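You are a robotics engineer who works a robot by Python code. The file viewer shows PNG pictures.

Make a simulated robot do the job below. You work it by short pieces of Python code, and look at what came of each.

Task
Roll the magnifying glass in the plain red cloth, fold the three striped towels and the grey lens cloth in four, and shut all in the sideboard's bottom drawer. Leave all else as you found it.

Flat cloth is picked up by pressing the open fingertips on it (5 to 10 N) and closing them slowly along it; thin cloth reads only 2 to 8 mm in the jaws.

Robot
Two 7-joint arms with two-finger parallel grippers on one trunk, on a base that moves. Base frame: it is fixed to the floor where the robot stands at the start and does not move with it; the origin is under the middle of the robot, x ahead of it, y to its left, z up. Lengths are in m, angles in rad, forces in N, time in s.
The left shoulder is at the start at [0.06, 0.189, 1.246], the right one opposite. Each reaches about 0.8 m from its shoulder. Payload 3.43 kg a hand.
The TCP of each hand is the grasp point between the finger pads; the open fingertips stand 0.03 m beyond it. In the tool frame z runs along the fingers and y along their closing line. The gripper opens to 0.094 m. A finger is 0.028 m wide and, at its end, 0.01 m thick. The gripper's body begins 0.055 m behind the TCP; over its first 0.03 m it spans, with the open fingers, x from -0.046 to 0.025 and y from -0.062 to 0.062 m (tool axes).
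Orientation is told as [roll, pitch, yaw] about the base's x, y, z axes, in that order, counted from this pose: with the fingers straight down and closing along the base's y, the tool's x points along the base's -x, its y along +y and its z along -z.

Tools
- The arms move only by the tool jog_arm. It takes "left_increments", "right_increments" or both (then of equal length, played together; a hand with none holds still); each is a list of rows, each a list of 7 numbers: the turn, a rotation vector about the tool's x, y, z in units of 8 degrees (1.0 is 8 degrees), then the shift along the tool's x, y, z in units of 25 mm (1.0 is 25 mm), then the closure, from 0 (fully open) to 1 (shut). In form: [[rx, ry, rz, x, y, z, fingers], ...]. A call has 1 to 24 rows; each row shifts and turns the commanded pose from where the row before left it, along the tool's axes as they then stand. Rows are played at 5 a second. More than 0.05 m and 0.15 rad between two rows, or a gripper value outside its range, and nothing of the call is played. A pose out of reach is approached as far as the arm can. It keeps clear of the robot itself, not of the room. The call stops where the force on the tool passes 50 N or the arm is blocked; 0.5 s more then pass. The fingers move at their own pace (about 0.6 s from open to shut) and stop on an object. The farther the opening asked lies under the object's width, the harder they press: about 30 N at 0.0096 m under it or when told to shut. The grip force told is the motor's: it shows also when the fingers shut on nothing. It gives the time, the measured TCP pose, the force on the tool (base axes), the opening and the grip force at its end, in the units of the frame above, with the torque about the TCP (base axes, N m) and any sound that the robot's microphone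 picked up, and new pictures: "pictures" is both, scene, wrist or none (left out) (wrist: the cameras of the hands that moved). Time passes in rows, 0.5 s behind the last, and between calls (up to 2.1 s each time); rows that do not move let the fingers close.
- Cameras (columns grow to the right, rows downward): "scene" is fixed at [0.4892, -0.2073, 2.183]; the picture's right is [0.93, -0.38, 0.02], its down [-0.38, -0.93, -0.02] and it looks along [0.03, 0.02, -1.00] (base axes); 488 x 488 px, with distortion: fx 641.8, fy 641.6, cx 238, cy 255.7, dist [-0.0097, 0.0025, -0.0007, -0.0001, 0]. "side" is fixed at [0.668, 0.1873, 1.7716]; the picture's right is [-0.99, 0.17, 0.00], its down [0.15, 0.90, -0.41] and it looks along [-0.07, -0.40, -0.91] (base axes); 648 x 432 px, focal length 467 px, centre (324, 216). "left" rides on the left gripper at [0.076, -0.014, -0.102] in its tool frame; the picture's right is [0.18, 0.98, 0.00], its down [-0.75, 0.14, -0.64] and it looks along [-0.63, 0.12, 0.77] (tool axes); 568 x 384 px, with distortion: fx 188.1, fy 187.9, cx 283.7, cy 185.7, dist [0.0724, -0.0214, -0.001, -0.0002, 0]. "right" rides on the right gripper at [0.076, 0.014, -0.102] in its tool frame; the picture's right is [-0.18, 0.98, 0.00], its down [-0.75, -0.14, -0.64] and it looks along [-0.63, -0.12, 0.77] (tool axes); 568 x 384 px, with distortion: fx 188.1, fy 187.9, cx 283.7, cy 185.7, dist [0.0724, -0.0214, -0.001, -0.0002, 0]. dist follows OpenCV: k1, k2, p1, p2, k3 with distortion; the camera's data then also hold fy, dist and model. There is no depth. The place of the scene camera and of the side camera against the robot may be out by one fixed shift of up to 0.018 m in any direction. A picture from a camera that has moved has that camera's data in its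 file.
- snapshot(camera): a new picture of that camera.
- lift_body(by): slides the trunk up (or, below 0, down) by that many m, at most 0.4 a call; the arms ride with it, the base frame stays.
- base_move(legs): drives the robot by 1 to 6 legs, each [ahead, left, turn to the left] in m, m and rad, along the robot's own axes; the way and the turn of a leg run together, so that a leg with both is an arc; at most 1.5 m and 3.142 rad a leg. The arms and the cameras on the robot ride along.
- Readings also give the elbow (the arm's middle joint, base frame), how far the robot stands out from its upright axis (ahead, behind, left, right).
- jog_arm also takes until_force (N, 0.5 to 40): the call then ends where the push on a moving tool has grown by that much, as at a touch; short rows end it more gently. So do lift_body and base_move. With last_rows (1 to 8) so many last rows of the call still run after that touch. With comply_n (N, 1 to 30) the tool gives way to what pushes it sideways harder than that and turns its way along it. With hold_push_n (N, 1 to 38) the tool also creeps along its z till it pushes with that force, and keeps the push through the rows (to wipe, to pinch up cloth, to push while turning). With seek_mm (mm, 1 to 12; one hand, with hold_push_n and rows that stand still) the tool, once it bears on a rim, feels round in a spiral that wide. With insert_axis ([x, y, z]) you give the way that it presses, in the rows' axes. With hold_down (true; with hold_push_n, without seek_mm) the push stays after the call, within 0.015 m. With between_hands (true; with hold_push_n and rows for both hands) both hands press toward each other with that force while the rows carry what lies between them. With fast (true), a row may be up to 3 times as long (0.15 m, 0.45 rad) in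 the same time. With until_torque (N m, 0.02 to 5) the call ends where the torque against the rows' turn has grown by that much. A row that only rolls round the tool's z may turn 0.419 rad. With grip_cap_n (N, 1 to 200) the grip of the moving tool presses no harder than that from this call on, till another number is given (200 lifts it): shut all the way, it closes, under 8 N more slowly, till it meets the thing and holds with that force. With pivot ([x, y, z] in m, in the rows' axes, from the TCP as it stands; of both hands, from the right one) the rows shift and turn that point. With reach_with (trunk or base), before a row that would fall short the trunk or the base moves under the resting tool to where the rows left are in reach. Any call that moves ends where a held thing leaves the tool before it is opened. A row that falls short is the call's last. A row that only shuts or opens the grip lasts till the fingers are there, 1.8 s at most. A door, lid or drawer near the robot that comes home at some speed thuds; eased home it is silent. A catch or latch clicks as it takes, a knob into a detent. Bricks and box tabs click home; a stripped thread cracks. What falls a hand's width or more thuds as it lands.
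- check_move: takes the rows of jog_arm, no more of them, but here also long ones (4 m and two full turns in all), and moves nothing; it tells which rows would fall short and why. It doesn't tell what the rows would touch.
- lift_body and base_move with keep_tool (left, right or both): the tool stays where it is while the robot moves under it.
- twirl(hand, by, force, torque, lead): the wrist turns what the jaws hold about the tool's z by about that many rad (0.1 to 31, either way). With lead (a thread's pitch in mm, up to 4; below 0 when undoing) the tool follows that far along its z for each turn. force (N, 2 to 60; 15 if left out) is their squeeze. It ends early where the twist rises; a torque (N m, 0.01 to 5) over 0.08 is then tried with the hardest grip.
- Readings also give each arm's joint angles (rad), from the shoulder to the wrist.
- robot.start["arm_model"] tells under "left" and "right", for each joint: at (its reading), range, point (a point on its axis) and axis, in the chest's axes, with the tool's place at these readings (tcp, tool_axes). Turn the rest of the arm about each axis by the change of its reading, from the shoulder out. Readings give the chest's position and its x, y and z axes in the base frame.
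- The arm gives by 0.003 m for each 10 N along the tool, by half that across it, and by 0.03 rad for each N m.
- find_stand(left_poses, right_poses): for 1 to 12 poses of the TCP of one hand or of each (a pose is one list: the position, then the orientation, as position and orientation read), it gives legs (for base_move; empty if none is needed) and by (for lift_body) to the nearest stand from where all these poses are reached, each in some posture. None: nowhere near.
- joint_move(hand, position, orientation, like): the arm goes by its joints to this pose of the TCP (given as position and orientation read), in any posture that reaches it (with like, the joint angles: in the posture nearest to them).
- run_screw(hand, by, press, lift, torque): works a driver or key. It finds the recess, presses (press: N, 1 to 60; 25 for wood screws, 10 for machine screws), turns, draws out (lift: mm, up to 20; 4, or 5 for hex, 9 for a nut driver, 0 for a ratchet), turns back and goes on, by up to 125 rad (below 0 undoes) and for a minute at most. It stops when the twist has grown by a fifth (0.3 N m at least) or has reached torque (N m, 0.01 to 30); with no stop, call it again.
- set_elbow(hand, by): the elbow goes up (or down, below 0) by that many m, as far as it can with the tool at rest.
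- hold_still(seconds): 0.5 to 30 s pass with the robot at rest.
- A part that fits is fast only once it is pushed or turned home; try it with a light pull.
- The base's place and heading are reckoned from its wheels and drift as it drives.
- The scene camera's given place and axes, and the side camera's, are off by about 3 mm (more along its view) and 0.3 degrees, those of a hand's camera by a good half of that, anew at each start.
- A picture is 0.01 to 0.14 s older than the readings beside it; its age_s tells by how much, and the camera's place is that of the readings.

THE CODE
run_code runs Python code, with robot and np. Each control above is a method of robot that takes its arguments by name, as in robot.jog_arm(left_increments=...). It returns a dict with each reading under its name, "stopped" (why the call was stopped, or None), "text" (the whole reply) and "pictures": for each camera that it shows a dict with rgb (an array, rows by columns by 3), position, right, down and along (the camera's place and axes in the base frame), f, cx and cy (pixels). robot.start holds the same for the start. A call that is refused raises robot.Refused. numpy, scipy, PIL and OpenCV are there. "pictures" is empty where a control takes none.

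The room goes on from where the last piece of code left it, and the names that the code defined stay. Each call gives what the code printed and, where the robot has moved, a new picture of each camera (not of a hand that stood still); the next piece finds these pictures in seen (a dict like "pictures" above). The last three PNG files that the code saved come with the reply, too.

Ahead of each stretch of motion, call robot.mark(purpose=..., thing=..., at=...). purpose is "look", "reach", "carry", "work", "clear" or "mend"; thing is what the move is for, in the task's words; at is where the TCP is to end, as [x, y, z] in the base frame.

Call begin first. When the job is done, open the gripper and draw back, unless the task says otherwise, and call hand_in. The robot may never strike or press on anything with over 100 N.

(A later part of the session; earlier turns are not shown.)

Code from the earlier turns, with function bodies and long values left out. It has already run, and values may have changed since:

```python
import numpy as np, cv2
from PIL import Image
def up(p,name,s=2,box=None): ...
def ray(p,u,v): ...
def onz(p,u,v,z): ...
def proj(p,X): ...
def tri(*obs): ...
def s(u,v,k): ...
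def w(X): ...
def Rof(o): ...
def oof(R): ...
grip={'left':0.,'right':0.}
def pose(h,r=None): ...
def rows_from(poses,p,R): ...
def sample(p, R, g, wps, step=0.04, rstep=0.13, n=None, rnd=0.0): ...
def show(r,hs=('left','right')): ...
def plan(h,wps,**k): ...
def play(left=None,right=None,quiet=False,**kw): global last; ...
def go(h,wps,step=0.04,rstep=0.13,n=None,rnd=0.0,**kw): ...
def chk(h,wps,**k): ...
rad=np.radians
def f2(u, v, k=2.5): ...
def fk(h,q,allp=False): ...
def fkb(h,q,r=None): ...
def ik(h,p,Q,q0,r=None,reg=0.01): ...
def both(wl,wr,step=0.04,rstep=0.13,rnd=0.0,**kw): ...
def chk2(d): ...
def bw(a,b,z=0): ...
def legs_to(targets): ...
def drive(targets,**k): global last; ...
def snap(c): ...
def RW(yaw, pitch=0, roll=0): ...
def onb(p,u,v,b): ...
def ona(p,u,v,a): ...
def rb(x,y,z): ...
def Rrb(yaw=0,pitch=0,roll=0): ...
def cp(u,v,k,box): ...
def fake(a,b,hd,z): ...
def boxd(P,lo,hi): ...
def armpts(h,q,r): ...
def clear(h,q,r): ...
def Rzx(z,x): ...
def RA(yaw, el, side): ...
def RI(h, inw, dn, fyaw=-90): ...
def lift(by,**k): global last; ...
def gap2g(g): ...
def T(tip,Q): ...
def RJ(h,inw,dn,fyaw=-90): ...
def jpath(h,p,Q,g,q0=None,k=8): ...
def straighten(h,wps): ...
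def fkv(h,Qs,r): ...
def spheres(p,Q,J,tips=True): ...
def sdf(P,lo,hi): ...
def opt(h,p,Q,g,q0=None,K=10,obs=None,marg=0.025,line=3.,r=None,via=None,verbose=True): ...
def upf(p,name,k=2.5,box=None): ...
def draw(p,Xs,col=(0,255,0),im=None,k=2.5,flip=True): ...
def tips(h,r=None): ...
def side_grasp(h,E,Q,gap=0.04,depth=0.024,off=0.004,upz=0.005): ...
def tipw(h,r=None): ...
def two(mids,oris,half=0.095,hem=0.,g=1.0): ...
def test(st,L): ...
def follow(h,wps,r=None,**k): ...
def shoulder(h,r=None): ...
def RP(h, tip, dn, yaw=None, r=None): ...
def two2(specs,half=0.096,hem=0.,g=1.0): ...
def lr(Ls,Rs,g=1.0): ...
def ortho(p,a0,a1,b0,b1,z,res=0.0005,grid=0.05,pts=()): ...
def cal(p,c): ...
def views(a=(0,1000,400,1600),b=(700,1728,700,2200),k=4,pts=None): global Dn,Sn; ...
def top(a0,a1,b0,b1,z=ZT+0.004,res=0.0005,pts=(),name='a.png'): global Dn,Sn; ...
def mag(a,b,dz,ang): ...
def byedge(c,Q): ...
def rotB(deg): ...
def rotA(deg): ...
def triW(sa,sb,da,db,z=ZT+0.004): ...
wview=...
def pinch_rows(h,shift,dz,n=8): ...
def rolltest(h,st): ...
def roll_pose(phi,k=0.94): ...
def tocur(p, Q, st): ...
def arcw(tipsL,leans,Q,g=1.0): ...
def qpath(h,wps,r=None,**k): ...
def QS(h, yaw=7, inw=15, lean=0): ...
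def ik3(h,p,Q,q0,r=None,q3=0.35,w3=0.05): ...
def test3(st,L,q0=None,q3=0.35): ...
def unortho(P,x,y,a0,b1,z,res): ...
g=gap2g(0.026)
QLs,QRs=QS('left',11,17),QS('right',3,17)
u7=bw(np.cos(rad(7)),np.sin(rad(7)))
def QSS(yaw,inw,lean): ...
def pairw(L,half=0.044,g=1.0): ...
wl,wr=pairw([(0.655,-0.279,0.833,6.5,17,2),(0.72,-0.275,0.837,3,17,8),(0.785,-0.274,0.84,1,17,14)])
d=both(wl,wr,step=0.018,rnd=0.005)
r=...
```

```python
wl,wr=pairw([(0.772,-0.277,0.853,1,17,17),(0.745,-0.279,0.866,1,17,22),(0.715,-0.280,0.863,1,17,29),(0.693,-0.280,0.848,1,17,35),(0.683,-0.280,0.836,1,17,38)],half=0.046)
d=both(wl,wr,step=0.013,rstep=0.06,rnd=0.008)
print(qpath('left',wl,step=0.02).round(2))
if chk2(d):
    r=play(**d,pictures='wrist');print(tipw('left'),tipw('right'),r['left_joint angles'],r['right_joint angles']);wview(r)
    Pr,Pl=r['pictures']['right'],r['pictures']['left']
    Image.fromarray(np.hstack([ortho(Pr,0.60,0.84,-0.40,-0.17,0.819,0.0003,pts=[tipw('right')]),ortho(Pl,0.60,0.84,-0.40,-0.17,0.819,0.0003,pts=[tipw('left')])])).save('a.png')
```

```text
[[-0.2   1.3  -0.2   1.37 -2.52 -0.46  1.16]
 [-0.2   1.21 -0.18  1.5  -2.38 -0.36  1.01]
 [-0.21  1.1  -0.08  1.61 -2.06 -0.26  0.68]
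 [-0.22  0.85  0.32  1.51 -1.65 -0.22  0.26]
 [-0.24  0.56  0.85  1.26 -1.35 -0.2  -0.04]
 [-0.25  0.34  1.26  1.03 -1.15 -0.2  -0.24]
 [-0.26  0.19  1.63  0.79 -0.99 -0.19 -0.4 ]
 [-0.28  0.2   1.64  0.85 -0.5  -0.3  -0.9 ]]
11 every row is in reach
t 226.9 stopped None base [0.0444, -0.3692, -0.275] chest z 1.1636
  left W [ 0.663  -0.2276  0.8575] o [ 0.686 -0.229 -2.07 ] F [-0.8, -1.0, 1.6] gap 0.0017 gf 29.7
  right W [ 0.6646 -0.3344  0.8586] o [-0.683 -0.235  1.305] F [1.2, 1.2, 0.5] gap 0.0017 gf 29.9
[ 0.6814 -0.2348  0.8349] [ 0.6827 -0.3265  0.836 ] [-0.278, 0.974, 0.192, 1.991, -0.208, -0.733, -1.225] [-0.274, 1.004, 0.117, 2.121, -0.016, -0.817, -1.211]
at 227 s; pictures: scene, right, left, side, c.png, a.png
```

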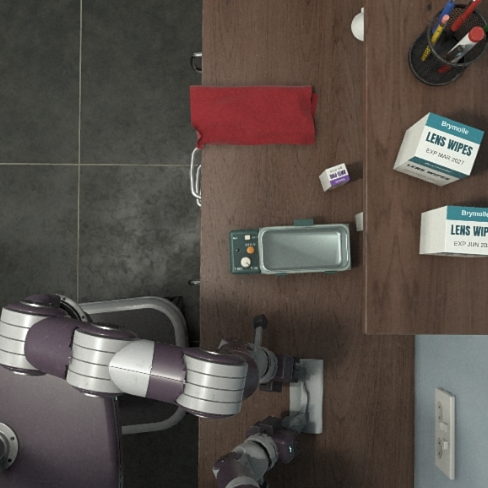

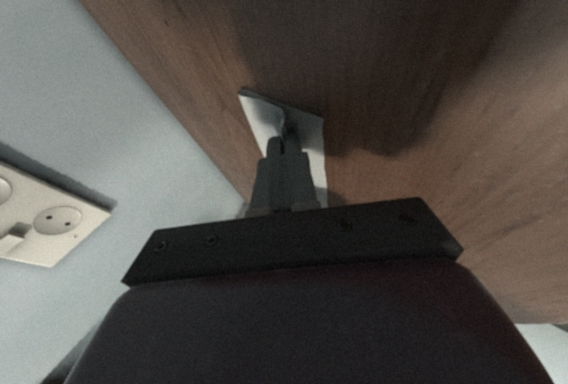

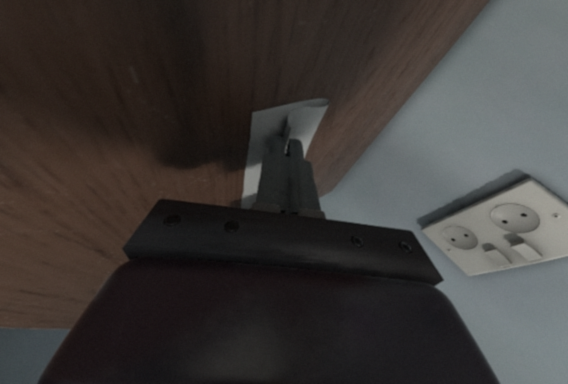

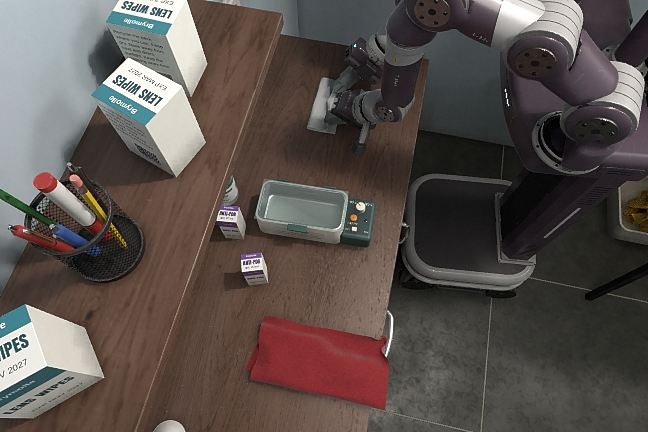

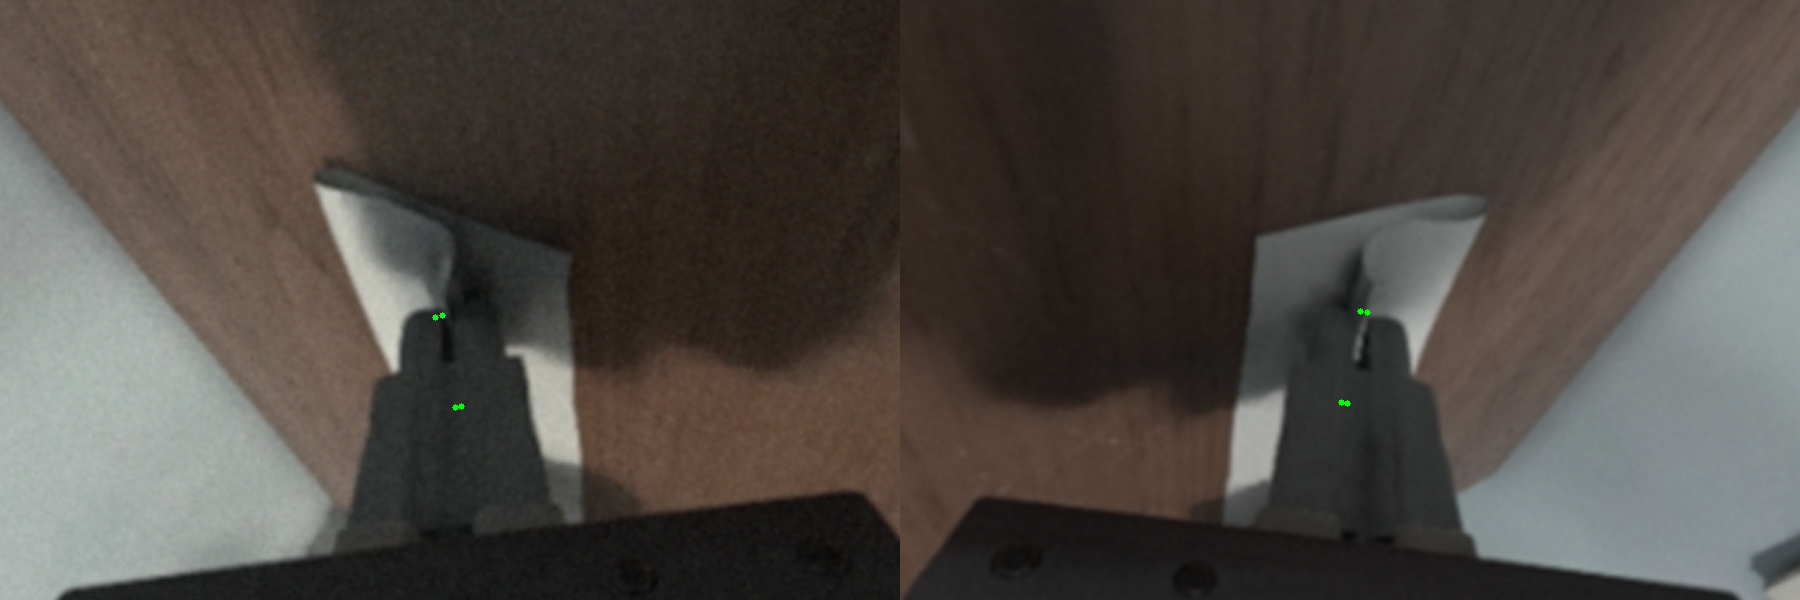

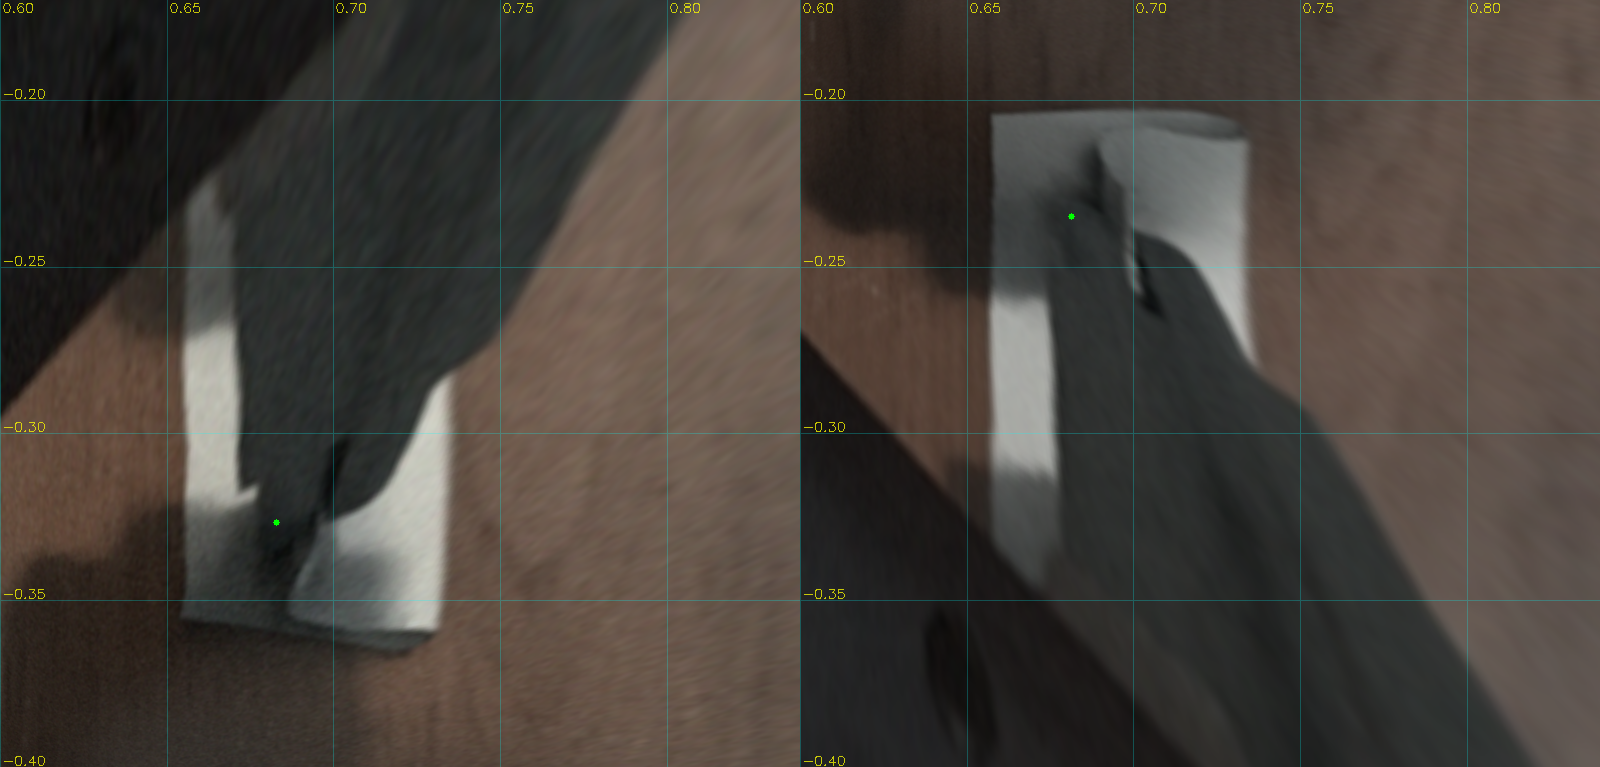

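```python
g=gap2g(0.016)
cl,cr=pairw([(0.682,-0.280,0.839,1,17,37),(0.667,-0.280,0.836,1,17,24),(0.648,-0.280,0.835,1,17,14),(0.638,-0.280,0.86,1,17,14)],half=0.046,g=g)
pl,Ql=pose('left');pr,Qr=pose('right')
L=[cl[0]]+sample(*cl[0],cl[1:],step=0.014,rstep=0.08,n=6,rnd=0.004)
R_=[cr[0]]+sample(*cr[0],cr[1:],step=0.014,rstep=0.08,n=6,rnd=0.004)
# onward
QLw=RJ('left',40,35,fyaw=7);QRp=RW(0,-12)
wl2=[(T((0.56,-0.15,0.95),RJ('left',70,55,fyaw=7)),RJ('left',70,55,fyaw=7),gap2g(0.03)),(T((0.47,-0.07,0.98),QLw),QLw,gap2g(0.04))]
wr2=[(T((0.655,-0.345,0.885),RW(55,-20)),RW(55,-20),gap2g(0.024)),(T((0.693,-0.352,0.865),QRp),QRp,gap2g(0.03))]
L+=sample(*L[-1],wl2,n=15,rnd=0.02);R_+=sample(*R_[-1],wr2,n=15,rnd=0.01)
d=dict(left=rows_from(L,pl,Ql),right=rows_from(R_,pr,Qr))
print(np.abs(np.array(d['left'])).max(0).round(2),max(np.linalg.norm(x[:3]) for x in d['left'])*8,max(np.linalg.norm(x[:3]) for x in d['right'])*8)
chk2(d)
print(qpath('right',R_,step=0.06,rstep=0.2).round(2));print(qpath('left',L,step=0.06,rstep=0.2).round(2))
```

```text
[0.64 0.3  0.48 0.39 0.28 0.79 0.83] 5.3701357466063415 6.0876015819043605
22 right hand would fall short: row 20, 21, 22 (row 20: joint 5 at its end (1 is at the shoulder); short by 0.004 m and 0.087 rad; another posture of the arm reaches the last pose; with reach_with the robot looks for a place from which the rows are in reach)
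[[-0.27  1.    0.12  2.12 -0.02 -0.82 -1.21]
 [-0.25  0.97  0.07  2.11 -0.13 -0.61 -1.1 ]
 [-0.22  0.97 -0.    2.09 -0.44 -0.37 -0.78]
 [-0.21  0.91 -0.08  2.17 -0.78 -0.27 -0.39]
 [-0.19  0.91 -0.13  2.18 -0.99 -0.24 -0.02]
 [-0.16  0.91 -0.17  2.18 -1.24 -0.22  0.41]
 [-0.14  0.91 -0.19  2.17 -1.48 -0.22  0.83]
 [-0.17  0.93 -0.2   2.15 -1.47 -0.15  1.03]
 [-0.2   0.95 -0.21  2.12 -1.66 -0.09  1.43]
 [-0.22  0.97 -0.22  2.07 -2.64 -0.06  2.6 ]
 [-0.21  0.99 -0.22  2.04 -2.84 -0.08  2.98]
 [-0.2   1.01 -0.22  2.03 -2.67 -0.06  2.98]]
[[-0.28  0.97  0.19  1.99 -0.21 -0.73 -1.23]
 [-0.26  0.95  0.13  1.98 -0.35 -0.53 -1.06]
 [-0.24  0.98  0.02  1.98 -0.75 -0.32 -0.64]
 [-0.22  0.93 -0.09  2.1  -1.24 -0.27 -0.13]
 [-0.08  0.83 -0.09  2.23 -1.39 -0.4   0.03]
 [ 0.09  0.74 -0.11  2.34 -1.56 -0.52  0.2 ]
 [ 0.27  0.66 -0.09  2.45 -1.59 -0.64  0.2 ]
 [ 0.46  0.6   0.01  2.55 -1.42 -0.75 -0.06]
 [ 0.68  0.51  0.22  2.55 -1.4  -0.87 -0.2 ]
 [ 0.94  0.48  0.35  2.55 -1.47 -0.96 -0.29]]
at 227 s; pictures: scene, side
```

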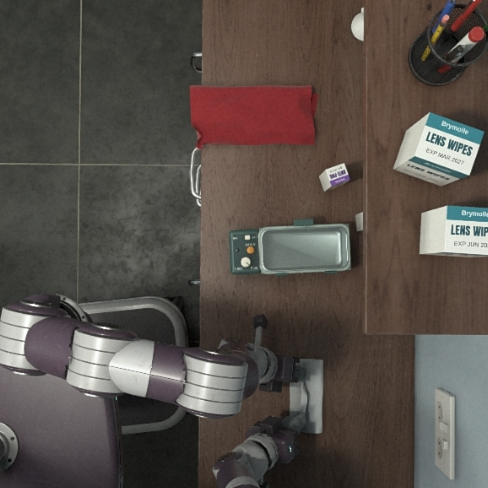

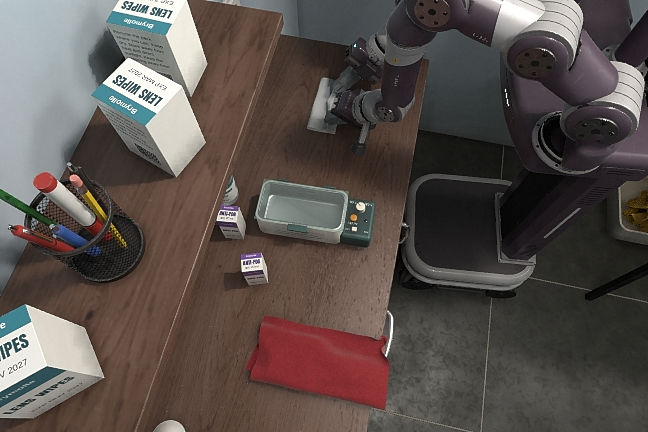

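```python
def rel_rows(h,L): p,Q=pose(h);return rows_from(L,p,Q)
L0=[cl[0]]+sample(*cl[0],cl[1:],step=0.014,rstep=0.08,n=6,rnd=0.004)
R0=[cr[0]]+sample(*cr[0],cr[1:],step=0.014,rstep=0.08,n=6,rnd=0.004)
QLw=RJ('left',35,35,fyaw=7)
wl2=[(T((0.57,-0.13,0.95),RJ('left',68,55,fyaw=7)),RJ('left',68,55,fyaw=7),gap2g(0.03)),(T((0.52,0.01,1.0),QLw),QLw,gap2g(0.04))]
L=L0+sample(*L0[-1],wl2,n=14,rnd=0.02)
for pm,pe in((-20,-16),(-22,-18),(-24,-20),(-26,-22)):
    QRp=RW(0,pe)
    wr2=[(T((0.655,-0.345,0.885),RW(45,pm)),RW(45,pm),gap2g(0.024)),(T((0.693,-0.352,0.865),QRp),QRp,gap2g(0.03))]
    R_=R0+sample(*R0[-1],wr2,n=14,rnd=0.01)
    d=dict(left=rel_rows('left',L),right=rel_rows('right',R_));print(pm,pe);chk2(d)
    Qe=rotA(-35)@QRp
    ext=[(T((0.693,-0.352,0.824),QRp),QRp,1),(T((0.693,-0.29,0.865),rotA(-17)@QRp),rotA(-17)@QRp,1),(T((0.693,-0.235,0.84),Qe),Qe,1)]
    print(qpath('right',R_+ext,step=0.04,rstep=0.15)[8::2].round(2))
print(qpath('left',L,step=0.06,rstep=0.2)[-1].round(2))
```

```text
Traceback (most recent call last):
  File "code95", line 4, in <module>
    QLw=RJ('left',35,35,fyaw=7)
  File "code23", line 10, in RJ
    y=rad(fyaw+(-inw if h=='left' else inw));return Rof([0,rad(dn-90),y+th])
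                                                    ~~~^^^^^^^^^^^^^^^^^^^^^
  File "code4", line 4, in Rof
    def Rof(o): return Rot.from_euler('xyz',o).as_matrix()@R0
                       ~~~~~~~~~~~~~~~~~~~~~~~~~~~~~~~~~~~^~~
ValueError: setting an array element with a sequence. The requested array has an inhomogeneous shape after 2 dimensions. The detected shape was (7, 3) + inhomogeneous part.
at 227 s; pictures: none, as the robot has not moved
```

```python
R0=np.diag([-1.,1.,-1.])
print(tipw('left'),tipw('right'))
La=[cl[0]]+sample(*cl[0],cl[1:],step=0.014,rstep=0.08,n=6,rnd=0.004)
Ra=[cr[0]]+sample(*cr[0],cr[1:],step=0.014,rstep=0.08,n=6,rnd=0.004)
QLw=RJ('left',35,35,fyaw=7)
wl2=[(T((0.57,-0.13,0.95),RJ('left',68,55,fyaw=7)),RJ('left',68,55,fyaw=7),gap2g(0.03)),(T((0.52,0.01,1.0),QLw),QLw,gap2g(0.04))]
L=La+sample(*La[-1],wl2,n=14,rnd=0.02)
for pm,pe in((-20,-16),(-22,-18),(-24,-20),(-26,-22)):
    QRp=RW(0,pe)
    wr2=[(T((0.655,-0.345,0.885),RW(45,pm)),RW(45,pm),gap2g(0.024)),(T((0.693,-0.352,0.865),QRp),QRp,gap2g(0.03))]
    R_=Ra+sample(*Ra[-1],wr2,n=14,rnd=0.01)
    d=dict(left=rel_rows('left',L),right=rel_rows('right',R_));print(pm,pe);chk2(d)
    Qe=rotA(-35)@QRp
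    ext=[(T((0.693,-0.352,0.824),QRp),QRp,1),(T((0.693,-0.29,0.865),rotA(-17)@QRp),rotA(-17)@QRp,1),(T((0.693,-0.235,0.84),Qe),Qe,1)]
    print(qpath('right',R_+ext,step=0.04,rstep=0.15)[8::2].round(2))
print(qpath('left',L,step=0.06,rstep=0.2)[-1].round(2))
```

```text
[ 0.6814 -0.2348  0.8349] [ 0.6827 -0.3265  0.836 ]
-20 -16
21 every row is in reach
[[-0.18  0.89 -0.17  2.2  -1.05 -0.19  0.49]
 [-0.2   0.91 -0.17  2.16 -0.88 -0.11  0.63]
 [-0.24  0.69  0.32  1.8  -0.63  0.03  0.71]
 [-0.27  0.68  0.47  1.6  -0.66  0.17  1.03]
 [-0.43  0.75  0.53  1.38 -0.74  0.42  1.19]
 [-0.63  1.04  0.33  1.07 -0.68  0.92  1.17]]
-22 -18
21 every row is in reach
[[-0.17  0.88 -0.15  2.21 -0.91 -0.23  0.34]
 [-0.2   0.89 -0.14  2.17 -0.63 -0.17  0.38]
 [-0.24  0.94 -0.16  2.11  0.26 -0.08 -0.18]
 [-0.28  1.02 -0.21  2.03  1.63 -0.12 -1.25]
 [-0.43  1.1  -0.2   1.86  2.11 -0.35 -1.64]
 [-0.64  1.31 -0.26  1.48  2.38 -0.85 -1.88]]
-24 -20
21 every row is in reach
[[-0.16  0.88 -0.12  2.22 -0.81 -0.28  0.23]
 [-0.19  0.88 -0.12  2.19 -0.51 -0.22  0.25]
 [-0.25  0.93 -0.14  2.12  0.18 -0.15 -0.09]
 [-0.29  1.02 -0.2   2.05  1.21 -0.14 -0.82]
 [-0.44  1.11 -0.21  1.9   1.94 -0.34 -1.47]
 [-0.65  1.31 -0.27  1.52  2.32 -0.83 -1.81]]
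-26 -22
21 every row is in reach
[[-0.15  0.87 -0.11  2.23 -0.75 -0.33  0.15]
 [-0.18  0.88 -0.1   2.21 -0.44 -0.29  0.17]
 [-0.25  0.92 -0.12  2.14  0.14 -0.21 -0.05]
 [-0.29  1.   -0.18  2.07  0.95 -0.19 -0.55]
 [-0.45  1.1  -0.2   1.92  1.77 -0.34 -1.29]
 [-0.66  1.3  -0.27  1.55  2.26 -0.81 -1.75]]
[ 0.93  0.65 -0.06  2.5  -1.57 -0.96  0.07]
at 227 s; pictures: scene, side
```

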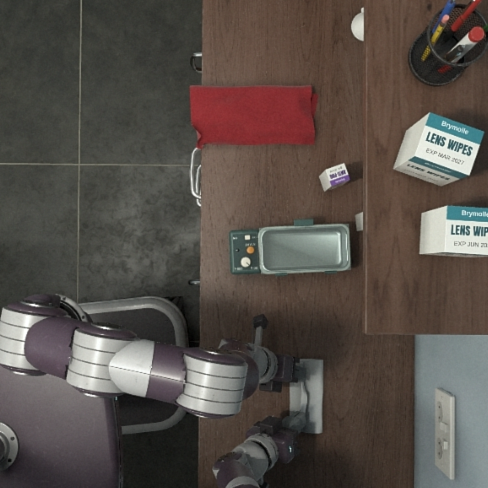

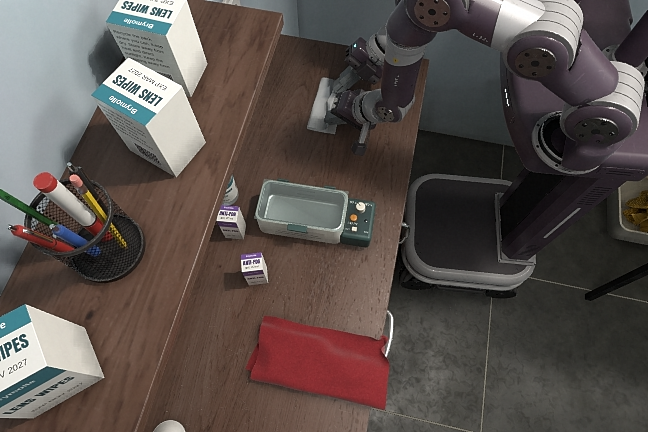

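```python
QRp=RW(0,-18)
wr2=[(T((0.655,-0.345,0.885),RW(45,-22)),RW(45,-22),gap2g(0.024)),(T((0.698,-0.352,0.865),QRp),QRp,gap2g(0.03))]
R_=Ra+sample(*Ra[-1],wr2,n=14,rnd=0.01)
d=dict(left=rel_rows('left',L),right=rel_rows('right',R_))
robot.mark(purpose='work',thing='fold the grey lens cloth',at=[float(x) for x in wr2[-1][0]])
if chk2(d):
    r=play(**d,pictures='wrist');print(tipw('left'),tipw('right'),r['left_joint angles'],r['right_joint angles'])
    Pr=r['pictures']['right'];Sn=cal(snap('scene'),'scene');Dn=cal(snap('side'),'side')
    Image.fromarray(np.hstack([ortho(P,0.62,0.78,-0.40,-0.17,0.819,0.0003,pts=[tipw('right')]) for P in(Pr,Sn,Dn)])).save('a.png')
    up(Pr,'b.png',s=5,box=(200,30,480,220))
```

```text
21 every row is in reach
t 232.8 stopped None base [0.0444, -0.3692, -0.275] chest z 1.1639
  left W [0.4975 0.0213 1.018 ] o [ 0.    -0.965 -0.881] F [0.3, 1.3, 1.4] gap 0.0386 gf 0.0
  right W [ 0.689  -0.3521  0.8944] o [-0.005 -0.318 -0.389] F [-0.2, -0.1, 0.3] gap 0.0307 gf 0.0
[0.5193 0.0098 1.0009] [ 0.6984 -0.3522  0.8659] [0.934, 0.475, 0.243, 2.339, -1.595, -0.965, 0.103] [-0.276, 1.012, -0.223, 2.028, 1.803, -0.124, -1.436]
at 233 s; pictures: scene, right, left, side, a.png, b.png
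```

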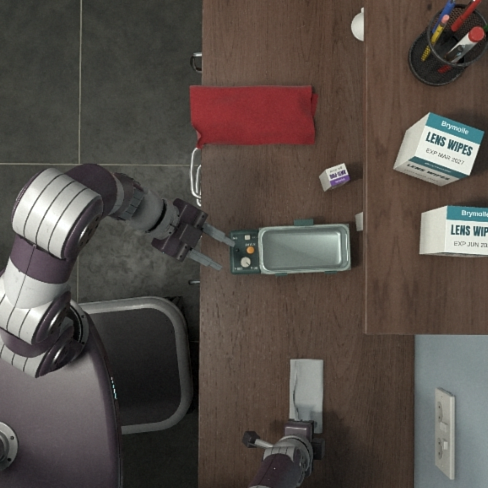

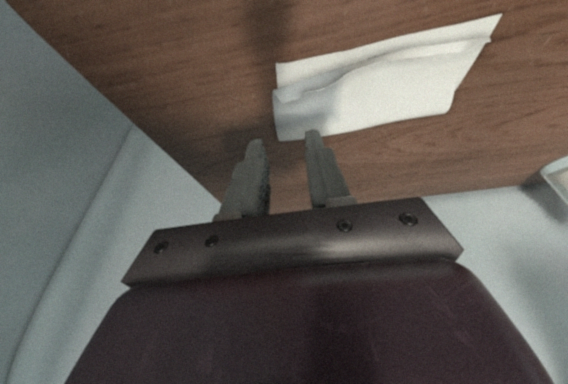

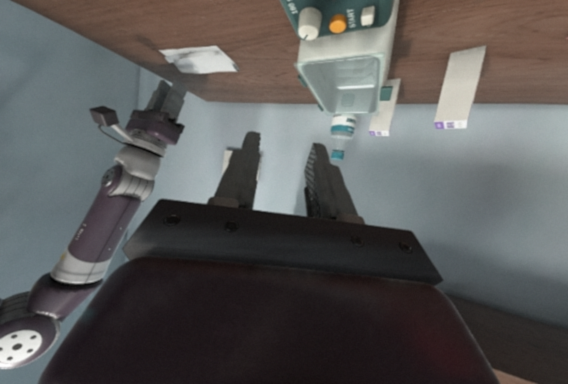

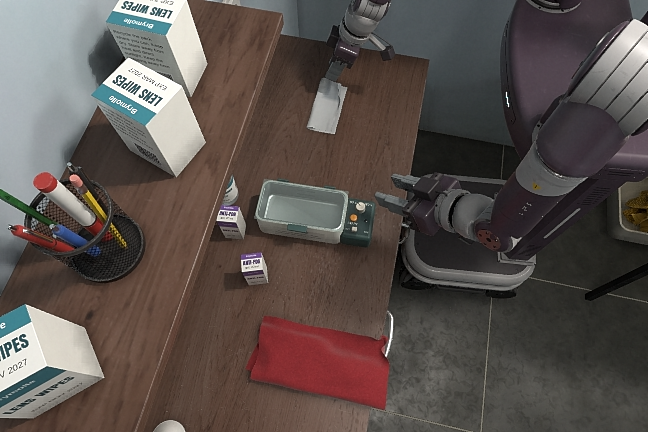

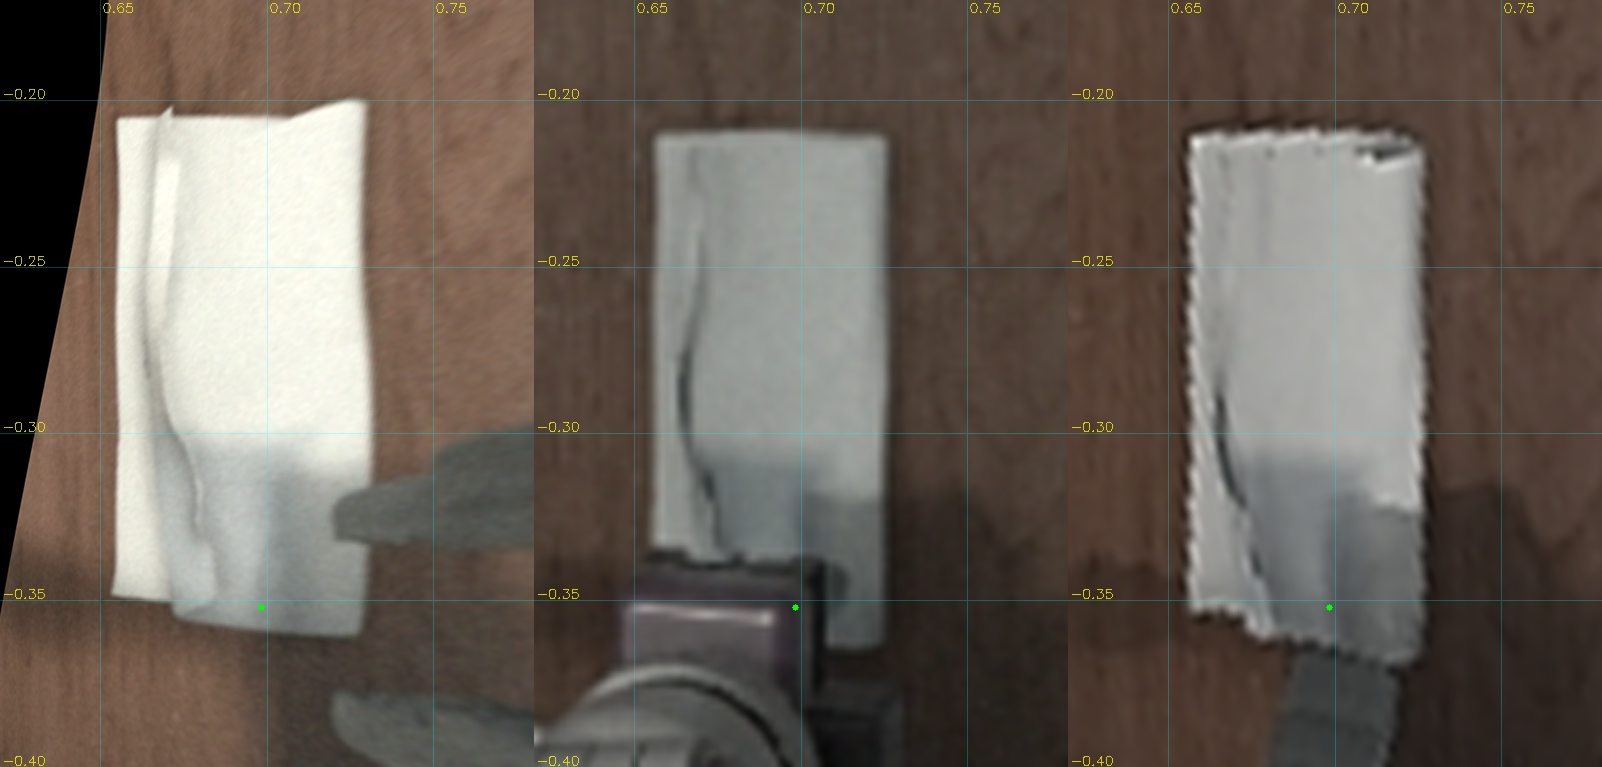

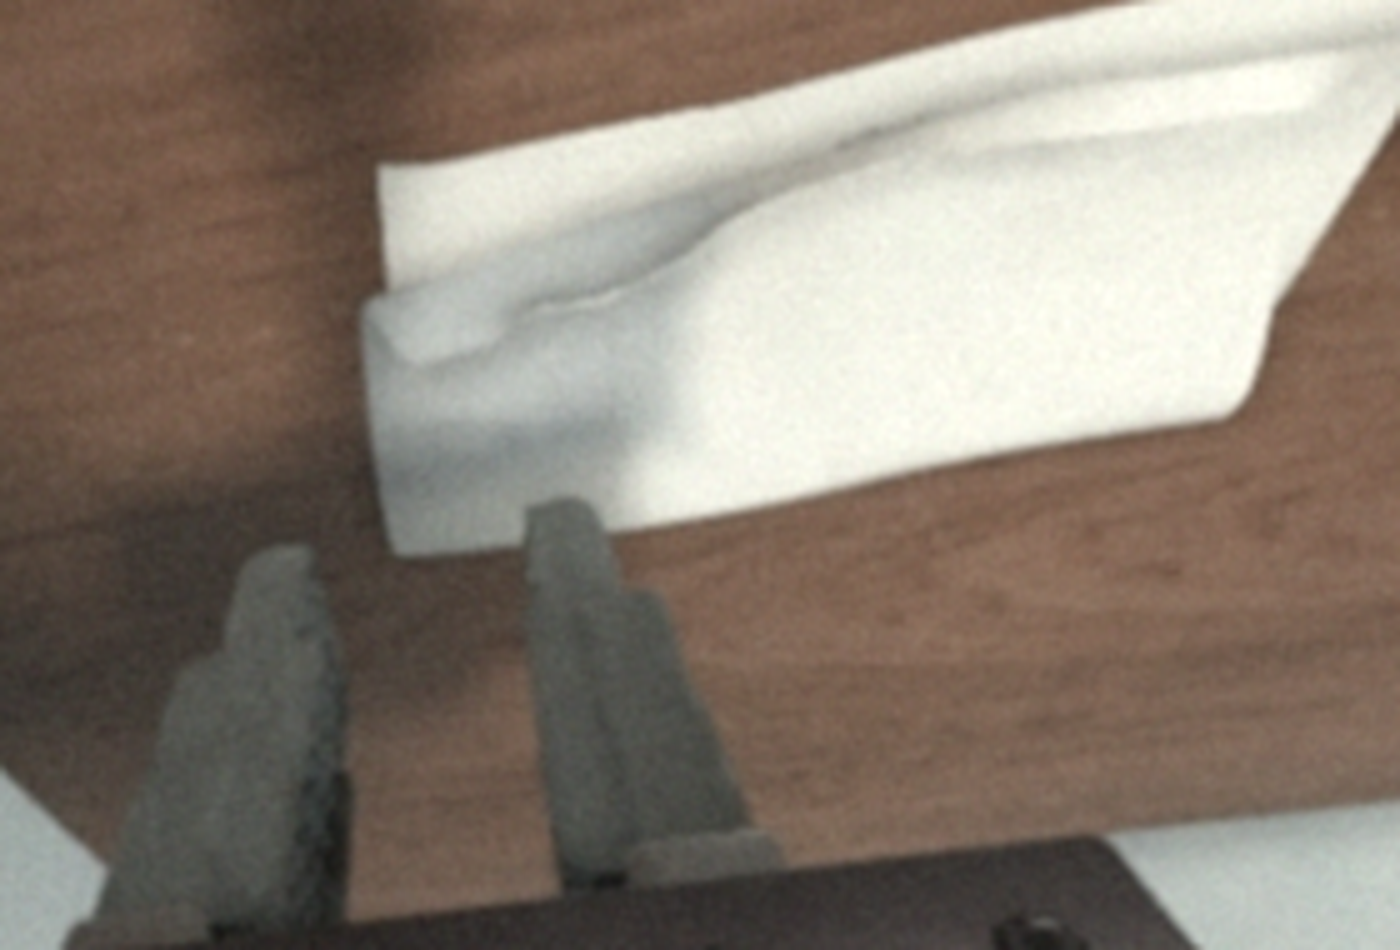

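```python
im=Pr['rgb'][5:160,255:520].astype(float)
im=np.clip((im-120)/(255-120),0,1)**1.5*255
Image.fromarray(im.astype(np.uint8)).resize((265*6,155*6),Image.BICUBIC).save('a.png')
Pl=r['pictures']['left'];up(Pl,'b.png',s=14,box=(150,35,250,85))
up(Dn,'c.png',s=14,box=(295,72,360,142))
```

```text
at 233 s; pictures: a.png, b.png, c.png
```

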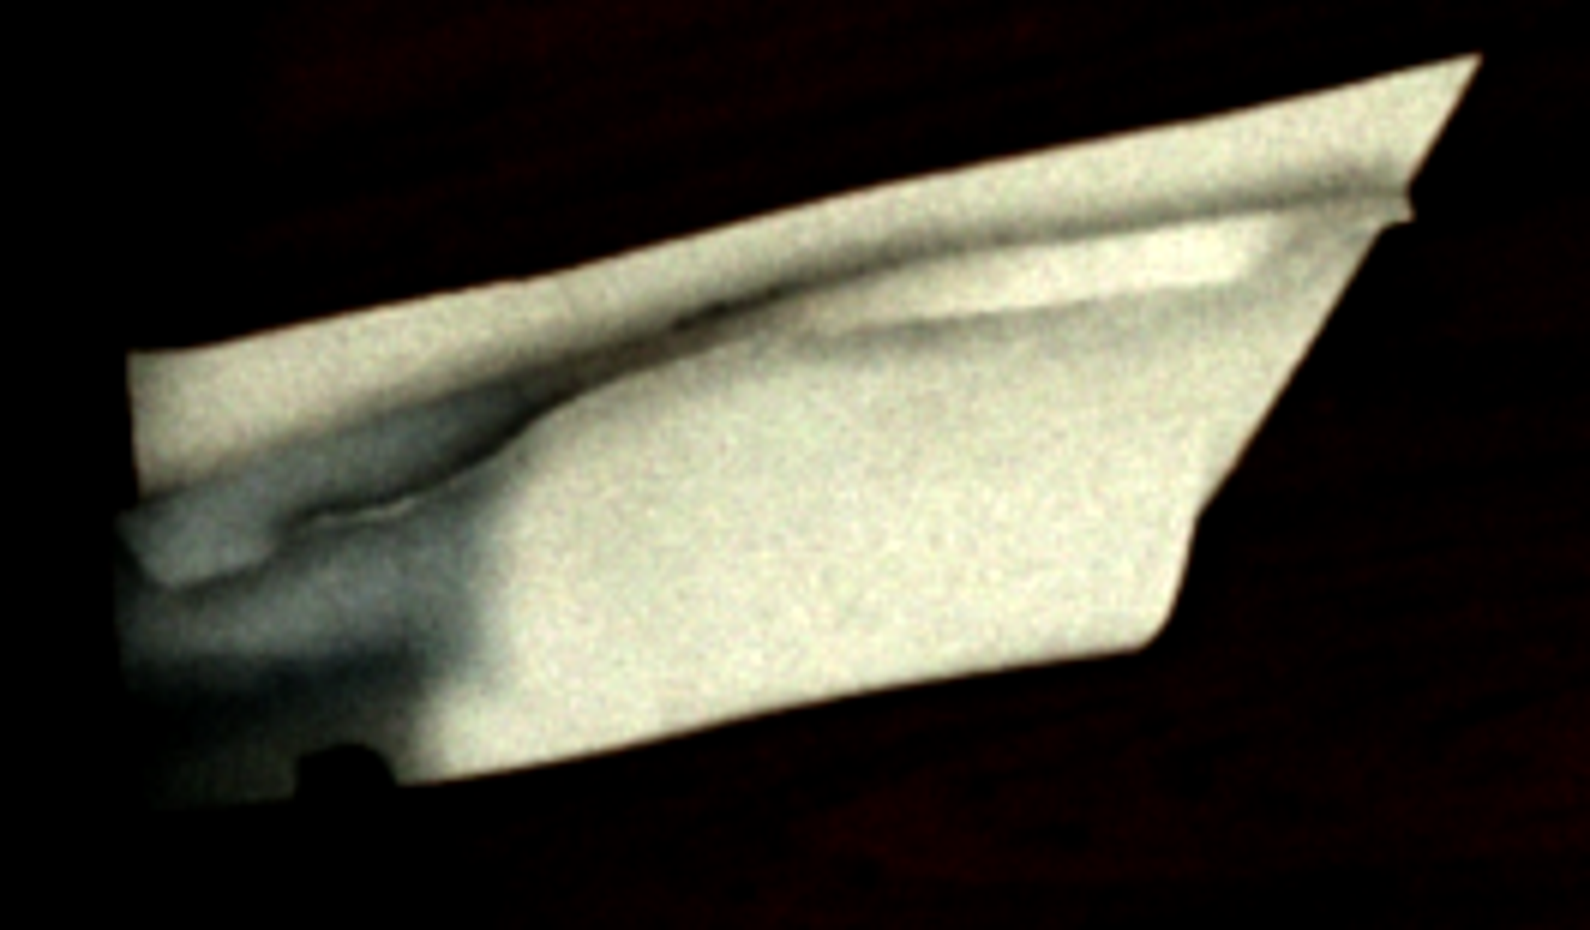

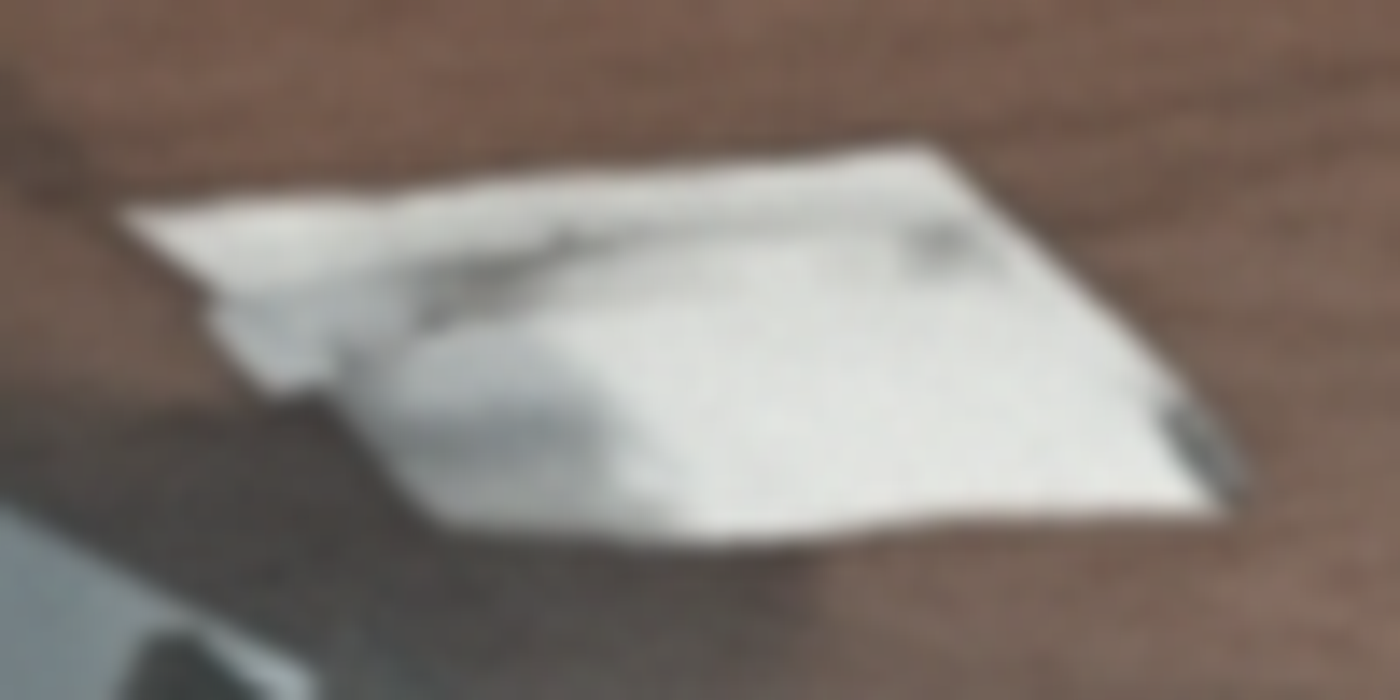

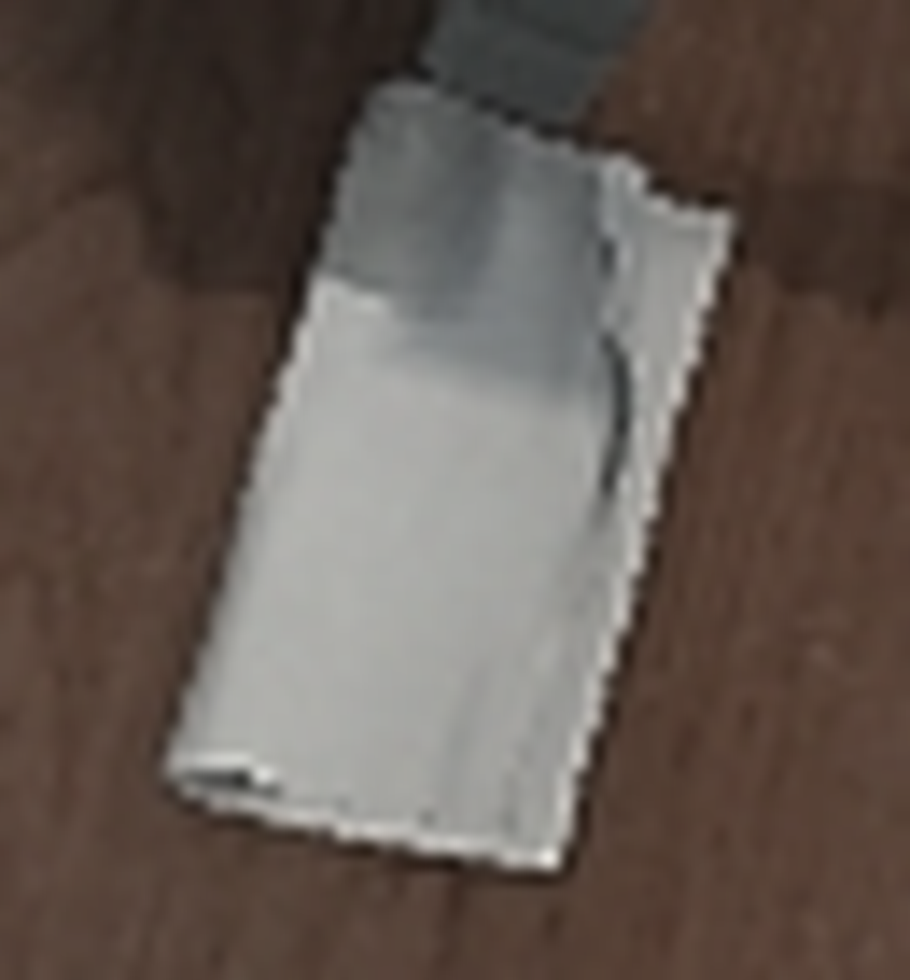

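```python
gw=gap2g(0.088);b0=-0.291
robot.mark(purpose='mend',thing='curled hem of the grey lens cloth',at=[float(x) for x in T((0.672,b0,0.825),QRp)])
p,Q=pose('right')
S1=sample(p,Q,grip['right'],[(T((0.714,b0,0.845),QRp),QRp,gw)],n=4)
S2=[(T((a,b0,z),QRp),QRp,gw) for a,z in((0.713,0.832),(0.706,0.8285),(0.697,0.828),(0.688,0.8275),(0.681,0.826),(0.675,0.8245),(0.671,0.824),(0.671,0.824),(0.670,0.84))]
S3=sample(*S2[-1],[(T((0.68,-0.315,0.862),QRp),QRp,gap2g(0.06)),(T((0.698,-0.349,0.858),QRp),QRp,gap2g(0.03))],n=4,rnd=0.005)
d=dict(right=rel_rows('right',S1+S2+S3))
if chk2(d):
    r=play(**d,pictures='wrist');print(tipw('right'),r['right_joint angles'])
    Pr=r['pictures']['right'];Sn=cal(snap('scene'),'scene');Dn=cal(snap('side'),'side')
    Image.fromarray(np.hstack([ortho(P,0.62,0.78,-0.40,-0.17,0.819,0.0003,pts=[tipw('right')]) for P in(Pr,Sn,Dn)])).save('a.png')
    im=np.clip((Pr['rgb'][5:160,235:520].astype(float)-60)/(255-60),0,1)**1.5*255
    Image.fromarray(im.astype(np.uint8)).resize((285*5,155*5),Image.BICUBIC).save('b.png')
```

```text
17 every row is in reach
t 236.6 stopped None base [0.0444, -0.3692, -0.275] chest z 1.1639
  right W [ 0.6889 -0.3492  0.8861] o [ 0.005 -0.311 -0.406] F [-0.2, -0.4, 0.2] gap 0.0298 gf 0.2
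[ 0.6981 -0.3491  0.8575] [-0.279, 1.007, -0.164, 1.981, 1.792, -0.119, -1.405]
at 237 s; pictures: scene, right, side, a.png, b.png
```

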